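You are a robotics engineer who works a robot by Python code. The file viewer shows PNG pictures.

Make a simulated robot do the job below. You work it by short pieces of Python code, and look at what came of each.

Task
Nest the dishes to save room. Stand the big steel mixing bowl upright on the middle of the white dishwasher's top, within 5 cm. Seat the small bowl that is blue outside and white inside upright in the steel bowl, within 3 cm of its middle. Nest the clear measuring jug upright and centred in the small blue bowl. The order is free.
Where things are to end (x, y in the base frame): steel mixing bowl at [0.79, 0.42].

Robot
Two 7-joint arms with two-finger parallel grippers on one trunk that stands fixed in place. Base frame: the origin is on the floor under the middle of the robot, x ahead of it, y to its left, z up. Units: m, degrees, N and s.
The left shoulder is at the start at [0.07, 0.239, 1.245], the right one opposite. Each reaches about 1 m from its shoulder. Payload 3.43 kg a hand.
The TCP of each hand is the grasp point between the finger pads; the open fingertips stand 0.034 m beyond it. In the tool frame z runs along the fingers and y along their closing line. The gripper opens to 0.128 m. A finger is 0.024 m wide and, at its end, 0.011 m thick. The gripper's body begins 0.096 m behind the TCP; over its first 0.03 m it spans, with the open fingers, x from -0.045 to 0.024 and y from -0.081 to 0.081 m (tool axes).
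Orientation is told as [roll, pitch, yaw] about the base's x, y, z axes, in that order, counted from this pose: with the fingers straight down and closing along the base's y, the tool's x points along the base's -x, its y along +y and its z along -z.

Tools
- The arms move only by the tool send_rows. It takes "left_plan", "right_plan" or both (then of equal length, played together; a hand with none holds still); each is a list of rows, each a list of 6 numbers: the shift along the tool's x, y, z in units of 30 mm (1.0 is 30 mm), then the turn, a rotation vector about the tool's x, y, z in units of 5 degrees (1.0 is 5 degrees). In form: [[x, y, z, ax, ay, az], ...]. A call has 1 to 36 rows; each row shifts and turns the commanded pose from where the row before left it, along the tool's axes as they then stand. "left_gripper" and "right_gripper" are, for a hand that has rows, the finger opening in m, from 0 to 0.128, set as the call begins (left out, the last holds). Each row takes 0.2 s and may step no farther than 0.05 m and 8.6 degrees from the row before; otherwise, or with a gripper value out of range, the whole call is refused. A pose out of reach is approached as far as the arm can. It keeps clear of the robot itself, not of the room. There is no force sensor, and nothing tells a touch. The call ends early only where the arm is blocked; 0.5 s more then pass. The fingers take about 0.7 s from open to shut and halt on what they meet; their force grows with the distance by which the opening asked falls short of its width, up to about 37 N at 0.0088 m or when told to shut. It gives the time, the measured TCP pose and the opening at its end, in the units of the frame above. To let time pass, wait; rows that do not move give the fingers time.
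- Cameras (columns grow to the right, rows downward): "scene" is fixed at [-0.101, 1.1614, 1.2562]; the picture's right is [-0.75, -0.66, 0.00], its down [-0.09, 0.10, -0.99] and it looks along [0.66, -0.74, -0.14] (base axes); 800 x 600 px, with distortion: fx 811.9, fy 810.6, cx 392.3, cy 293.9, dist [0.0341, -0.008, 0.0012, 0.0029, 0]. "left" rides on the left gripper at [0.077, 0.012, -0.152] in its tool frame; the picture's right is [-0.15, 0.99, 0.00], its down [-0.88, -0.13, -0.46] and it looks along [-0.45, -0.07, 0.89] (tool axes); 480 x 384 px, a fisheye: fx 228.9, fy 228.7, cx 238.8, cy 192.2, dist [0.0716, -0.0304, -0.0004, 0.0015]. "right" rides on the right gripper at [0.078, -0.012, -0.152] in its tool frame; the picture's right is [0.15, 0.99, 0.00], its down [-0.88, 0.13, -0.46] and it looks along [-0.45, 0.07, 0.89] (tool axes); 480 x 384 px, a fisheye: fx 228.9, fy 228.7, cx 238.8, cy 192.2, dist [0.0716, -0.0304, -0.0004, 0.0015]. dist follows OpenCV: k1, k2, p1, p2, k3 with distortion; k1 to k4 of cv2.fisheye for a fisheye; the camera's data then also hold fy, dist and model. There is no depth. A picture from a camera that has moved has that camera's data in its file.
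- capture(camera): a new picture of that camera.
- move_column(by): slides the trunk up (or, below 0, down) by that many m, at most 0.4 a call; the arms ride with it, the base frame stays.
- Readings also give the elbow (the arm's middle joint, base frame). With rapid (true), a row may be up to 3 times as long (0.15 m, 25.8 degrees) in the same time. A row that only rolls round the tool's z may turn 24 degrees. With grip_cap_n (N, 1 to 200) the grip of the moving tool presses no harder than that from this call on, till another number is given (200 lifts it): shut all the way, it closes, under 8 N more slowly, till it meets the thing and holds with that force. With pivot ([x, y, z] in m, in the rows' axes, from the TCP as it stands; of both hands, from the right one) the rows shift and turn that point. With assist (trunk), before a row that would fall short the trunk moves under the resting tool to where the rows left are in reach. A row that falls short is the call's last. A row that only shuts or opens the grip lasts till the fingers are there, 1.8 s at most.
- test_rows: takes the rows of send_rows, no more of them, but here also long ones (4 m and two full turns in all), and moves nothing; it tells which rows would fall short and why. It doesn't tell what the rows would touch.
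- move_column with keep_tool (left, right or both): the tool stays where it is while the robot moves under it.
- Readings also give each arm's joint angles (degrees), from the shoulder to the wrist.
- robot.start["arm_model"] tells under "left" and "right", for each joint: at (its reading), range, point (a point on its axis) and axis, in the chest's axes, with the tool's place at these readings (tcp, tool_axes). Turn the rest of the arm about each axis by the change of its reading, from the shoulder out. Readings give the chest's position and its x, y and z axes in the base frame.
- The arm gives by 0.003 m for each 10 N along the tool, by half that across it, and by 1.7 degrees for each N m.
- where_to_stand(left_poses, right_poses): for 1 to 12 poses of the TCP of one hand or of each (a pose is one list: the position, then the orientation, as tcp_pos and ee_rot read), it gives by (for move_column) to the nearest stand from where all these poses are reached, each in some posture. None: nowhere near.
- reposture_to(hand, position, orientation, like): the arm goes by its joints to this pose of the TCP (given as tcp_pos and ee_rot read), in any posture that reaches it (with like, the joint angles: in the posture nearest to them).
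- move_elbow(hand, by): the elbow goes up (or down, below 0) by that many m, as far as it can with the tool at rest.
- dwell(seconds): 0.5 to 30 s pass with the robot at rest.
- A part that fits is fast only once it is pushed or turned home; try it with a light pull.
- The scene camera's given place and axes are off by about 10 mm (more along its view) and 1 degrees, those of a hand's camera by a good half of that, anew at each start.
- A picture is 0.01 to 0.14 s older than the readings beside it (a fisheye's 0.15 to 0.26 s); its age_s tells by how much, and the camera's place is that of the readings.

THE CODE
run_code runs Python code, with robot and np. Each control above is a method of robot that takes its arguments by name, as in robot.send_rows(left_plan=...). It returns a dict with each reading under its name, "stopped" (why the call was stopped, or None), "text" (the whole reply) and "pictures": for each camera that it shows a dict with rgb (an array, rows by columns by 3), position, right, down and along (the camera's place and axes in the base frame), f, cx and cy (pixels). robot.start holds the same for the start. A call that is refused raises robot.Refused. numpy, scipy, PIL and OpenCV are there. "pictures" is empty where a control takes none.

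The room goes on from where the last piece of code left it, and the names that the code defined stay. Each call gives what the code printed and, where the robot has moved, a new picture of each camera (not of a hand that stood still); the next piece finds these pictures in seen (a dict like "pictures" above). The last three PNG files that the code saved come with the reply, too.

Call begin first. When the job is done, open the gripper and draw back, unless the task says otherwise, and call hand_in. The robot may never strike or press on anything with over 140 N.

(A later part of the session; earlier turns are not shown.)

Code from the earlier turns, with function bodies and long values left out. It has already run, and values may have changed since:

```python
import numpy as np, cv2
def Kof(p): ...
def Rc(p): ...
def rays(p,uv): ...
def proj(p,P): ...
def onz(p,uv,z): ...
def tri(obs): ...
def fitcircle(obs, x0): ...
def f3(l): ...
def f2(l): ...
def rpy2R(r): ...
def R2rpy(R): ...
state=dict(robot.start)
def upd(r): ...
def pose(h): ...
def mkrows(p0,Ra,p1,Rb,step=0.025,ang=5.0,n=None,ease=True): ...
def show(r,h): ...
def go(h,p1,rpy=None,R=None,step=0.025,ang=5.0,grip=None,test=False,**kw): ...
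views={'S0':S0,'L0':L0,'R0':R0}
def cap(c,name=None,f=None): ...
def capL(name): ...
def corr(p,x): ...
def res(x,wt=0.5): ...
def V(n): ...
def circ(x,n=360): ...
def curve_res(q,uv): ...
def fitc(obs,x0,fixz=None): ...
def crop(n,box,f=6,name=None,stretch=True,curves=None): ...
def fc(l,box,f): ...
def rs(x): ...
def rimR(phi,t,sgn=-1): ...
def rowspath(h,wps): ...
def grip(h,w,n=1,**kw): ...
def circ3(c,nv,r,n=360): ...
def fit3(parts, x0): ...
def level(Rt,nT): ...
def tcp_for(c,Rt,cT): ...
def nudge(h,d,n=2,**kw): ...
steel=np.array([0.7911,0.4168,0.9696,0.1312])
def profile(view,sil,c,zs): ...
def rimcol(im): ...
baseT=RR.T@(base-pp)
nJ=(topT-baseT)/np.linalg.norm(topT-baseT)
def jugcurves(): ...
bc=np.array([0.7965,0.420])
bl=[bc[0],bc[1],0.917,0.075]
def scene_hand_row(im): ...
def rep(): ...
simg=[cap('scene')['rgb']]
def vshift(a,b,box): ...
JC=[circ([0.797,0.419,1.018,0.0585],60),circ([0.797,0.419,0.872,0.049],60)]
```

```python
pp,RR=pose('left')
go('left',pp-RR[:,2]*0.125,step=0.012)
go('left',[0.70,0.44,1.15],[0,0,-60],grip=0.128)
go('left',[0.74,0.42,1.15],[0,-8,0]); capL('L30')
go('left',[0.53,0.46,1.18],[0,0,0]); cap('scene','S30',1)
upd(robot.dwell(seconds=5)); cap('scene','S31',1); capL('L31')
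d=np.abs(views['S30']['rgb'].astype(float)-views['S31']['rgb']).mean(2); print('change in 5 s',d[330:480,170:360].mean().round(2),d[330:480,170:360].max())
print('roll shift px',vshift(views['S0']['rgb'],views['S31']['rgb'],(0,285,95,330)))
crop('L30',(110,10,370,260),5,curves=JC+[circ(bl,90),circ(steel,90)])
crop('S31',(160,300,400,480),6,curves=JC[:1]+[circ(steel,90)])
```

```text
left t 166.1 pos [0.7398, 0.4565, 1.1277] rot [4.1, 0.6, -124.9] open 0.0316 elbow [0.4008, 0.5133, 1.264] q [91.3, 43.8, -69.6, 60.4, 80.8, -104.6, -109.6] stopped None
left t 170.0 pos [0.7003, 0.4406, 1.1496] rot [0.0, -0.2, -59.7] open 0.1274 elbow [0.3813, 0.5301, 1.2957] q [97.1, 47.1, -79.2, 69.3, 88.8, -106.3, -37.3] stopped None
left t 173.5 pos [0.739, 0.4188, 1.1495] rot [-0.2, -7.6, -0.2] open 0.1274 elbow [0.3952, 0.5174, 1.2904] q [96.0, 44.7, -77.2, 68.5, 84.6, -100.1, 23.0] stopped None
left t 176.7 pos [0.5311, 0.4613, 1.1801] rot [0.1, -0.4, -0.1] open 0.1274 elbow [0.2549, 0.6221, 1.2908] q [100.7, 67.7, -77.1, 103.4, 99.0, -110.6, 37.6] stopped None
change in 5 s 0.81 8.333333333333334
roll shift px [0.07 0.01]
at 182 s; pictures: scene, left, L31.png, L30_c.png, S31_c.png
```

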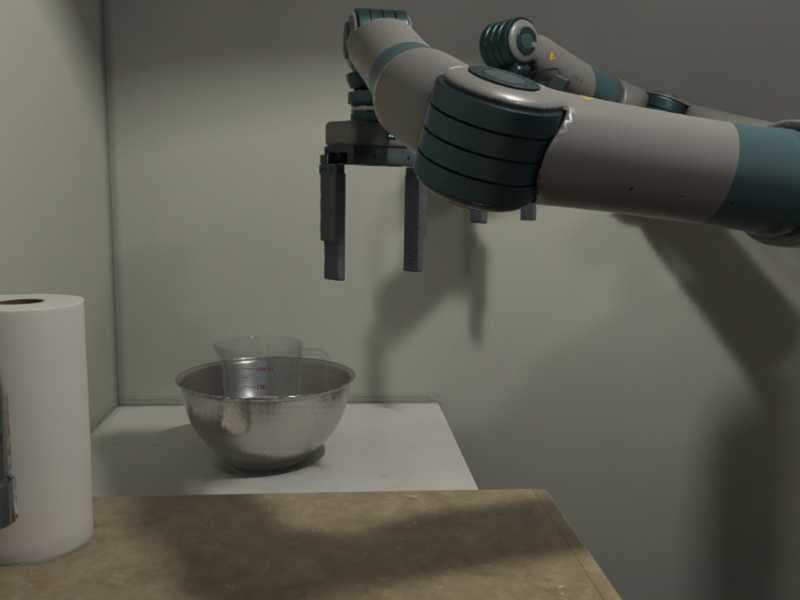

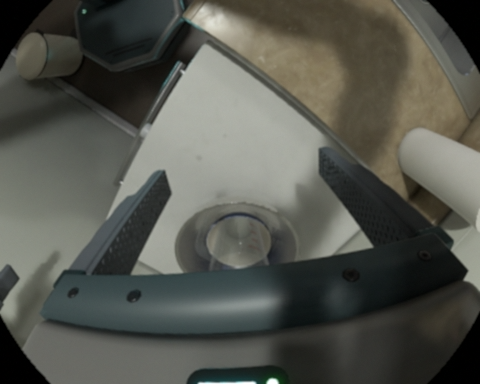

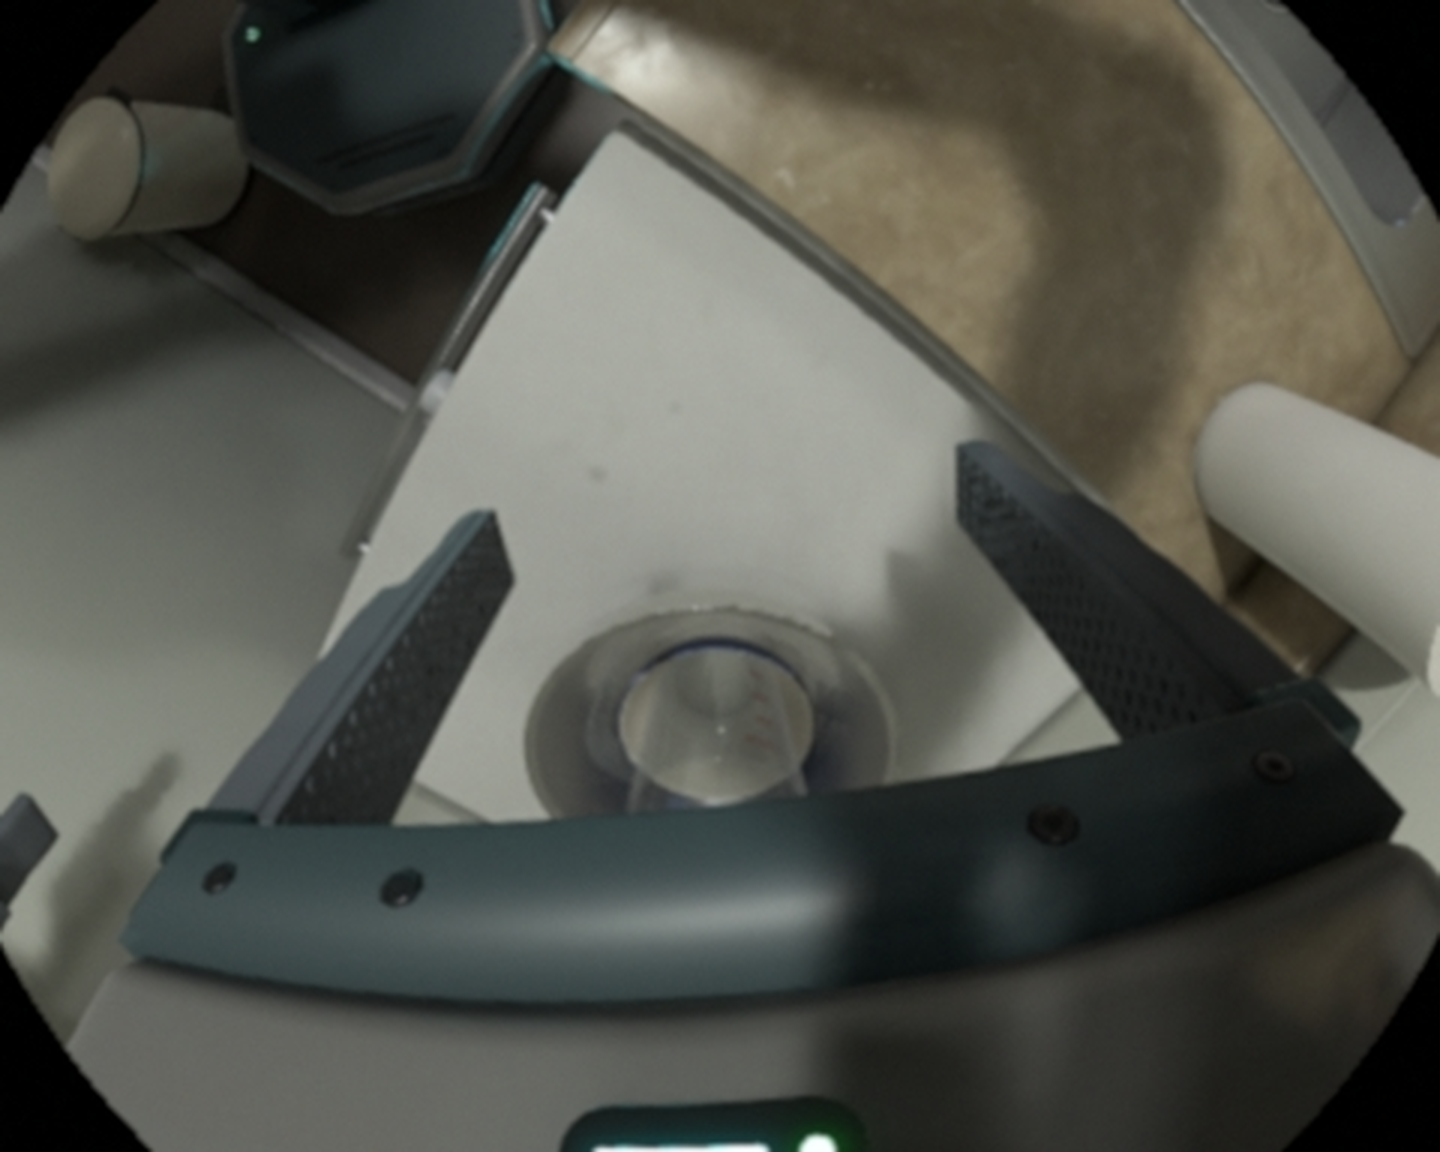

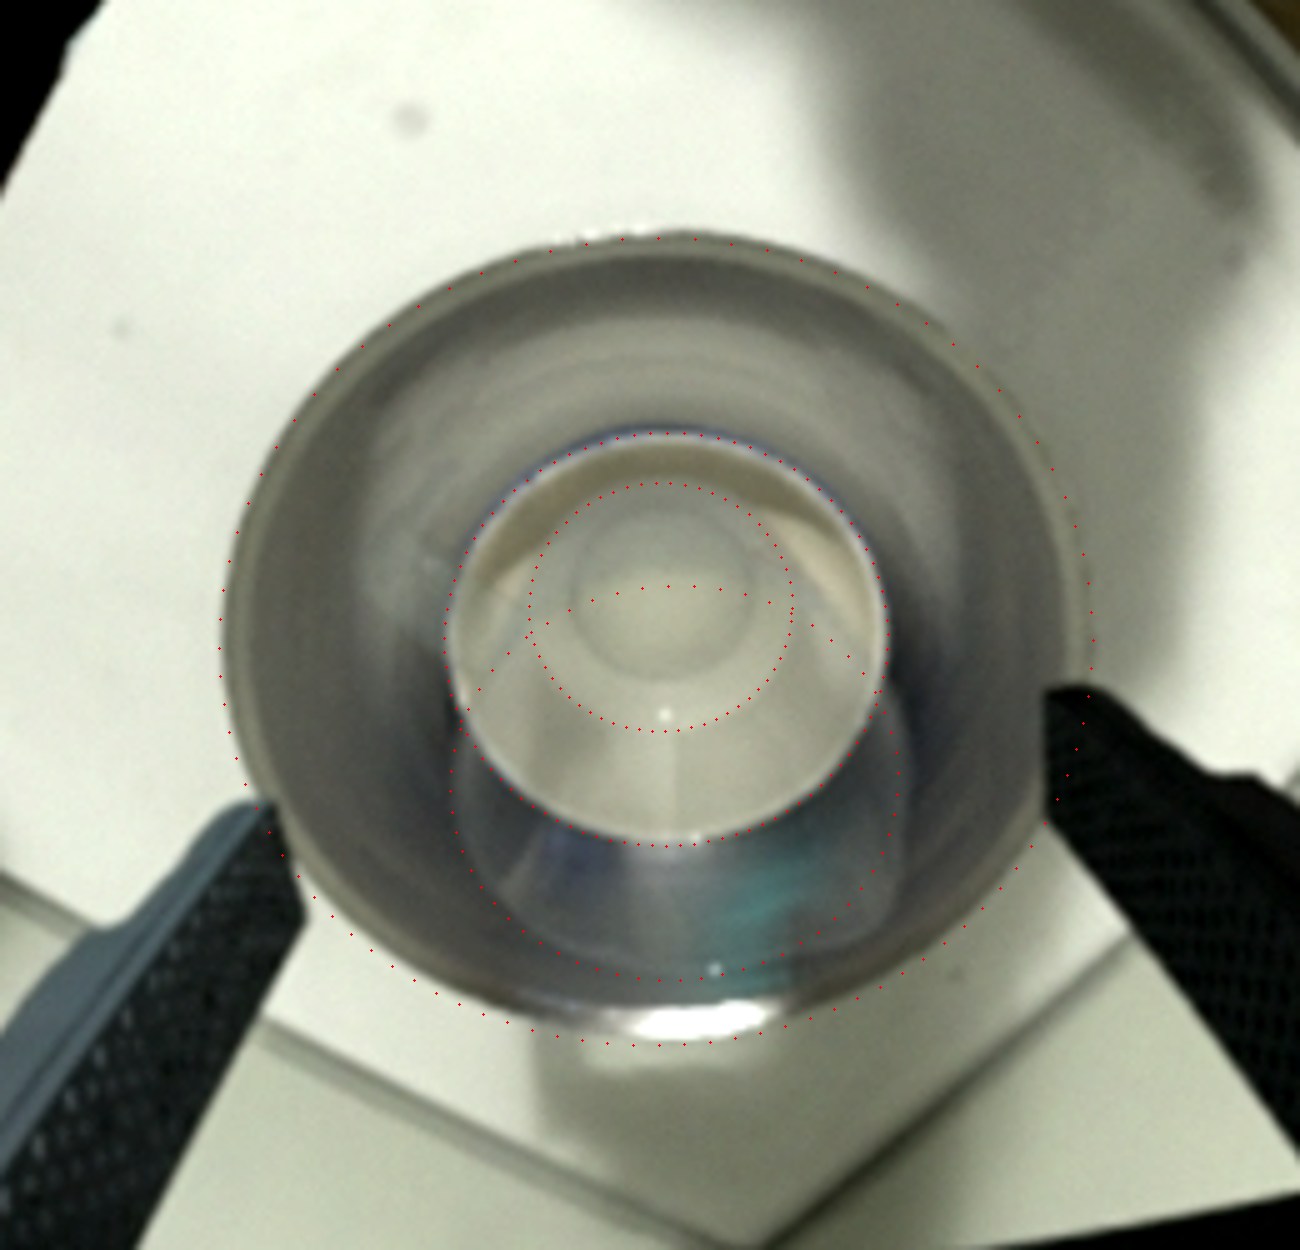

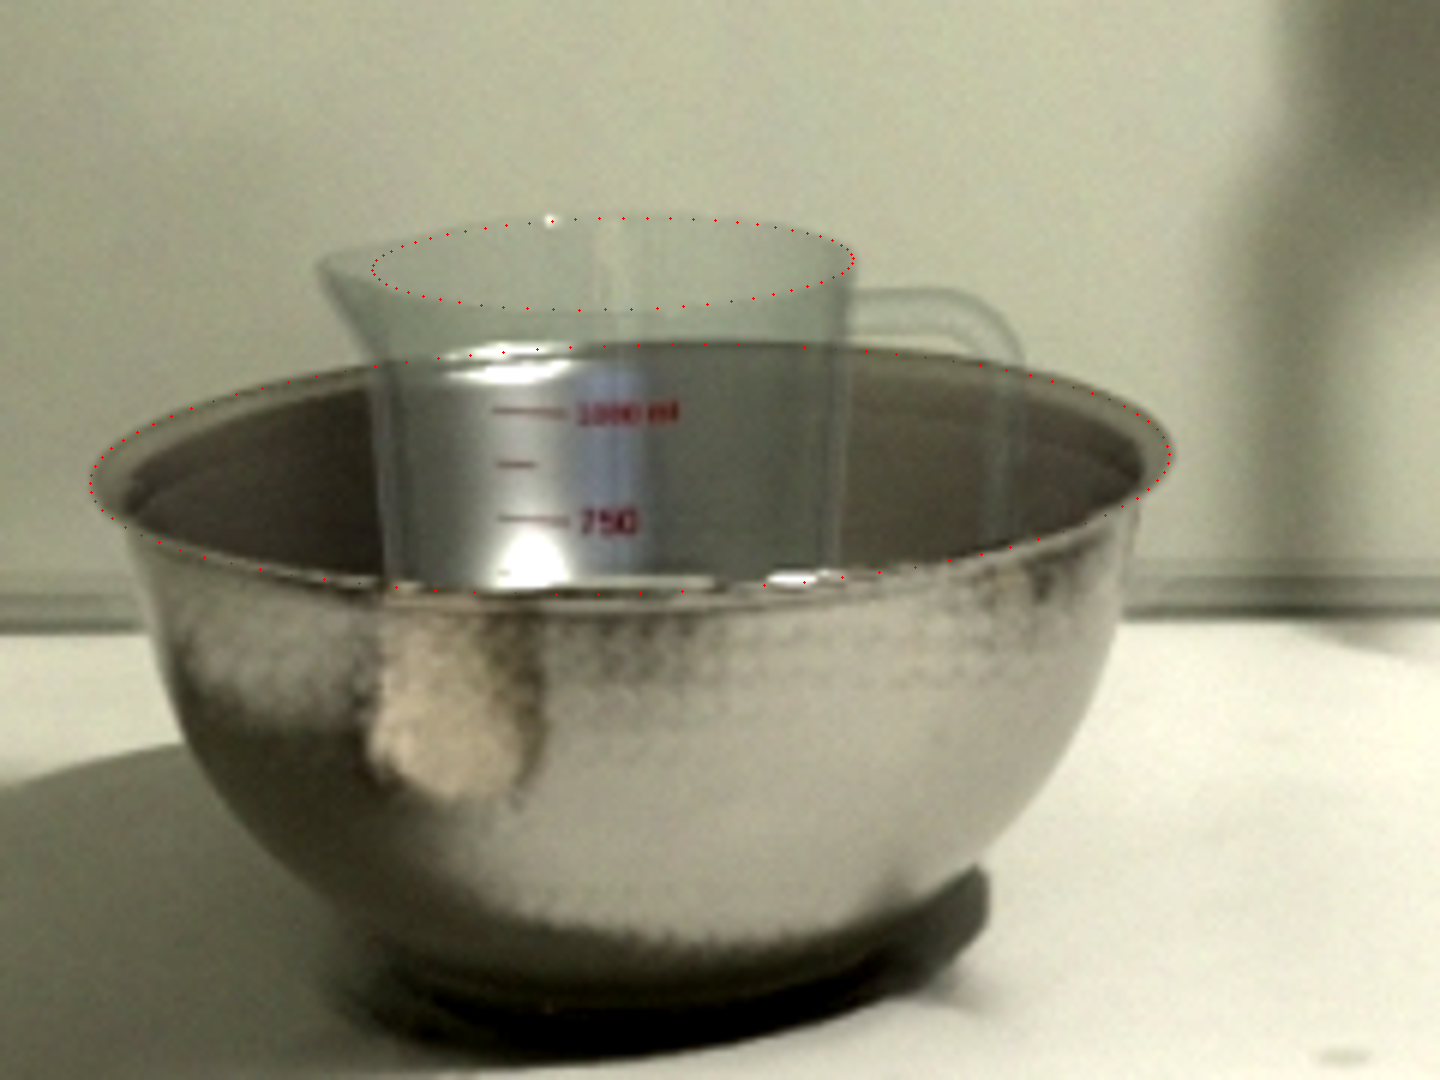

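Request:
hand_in()

```text
Handed in.
```

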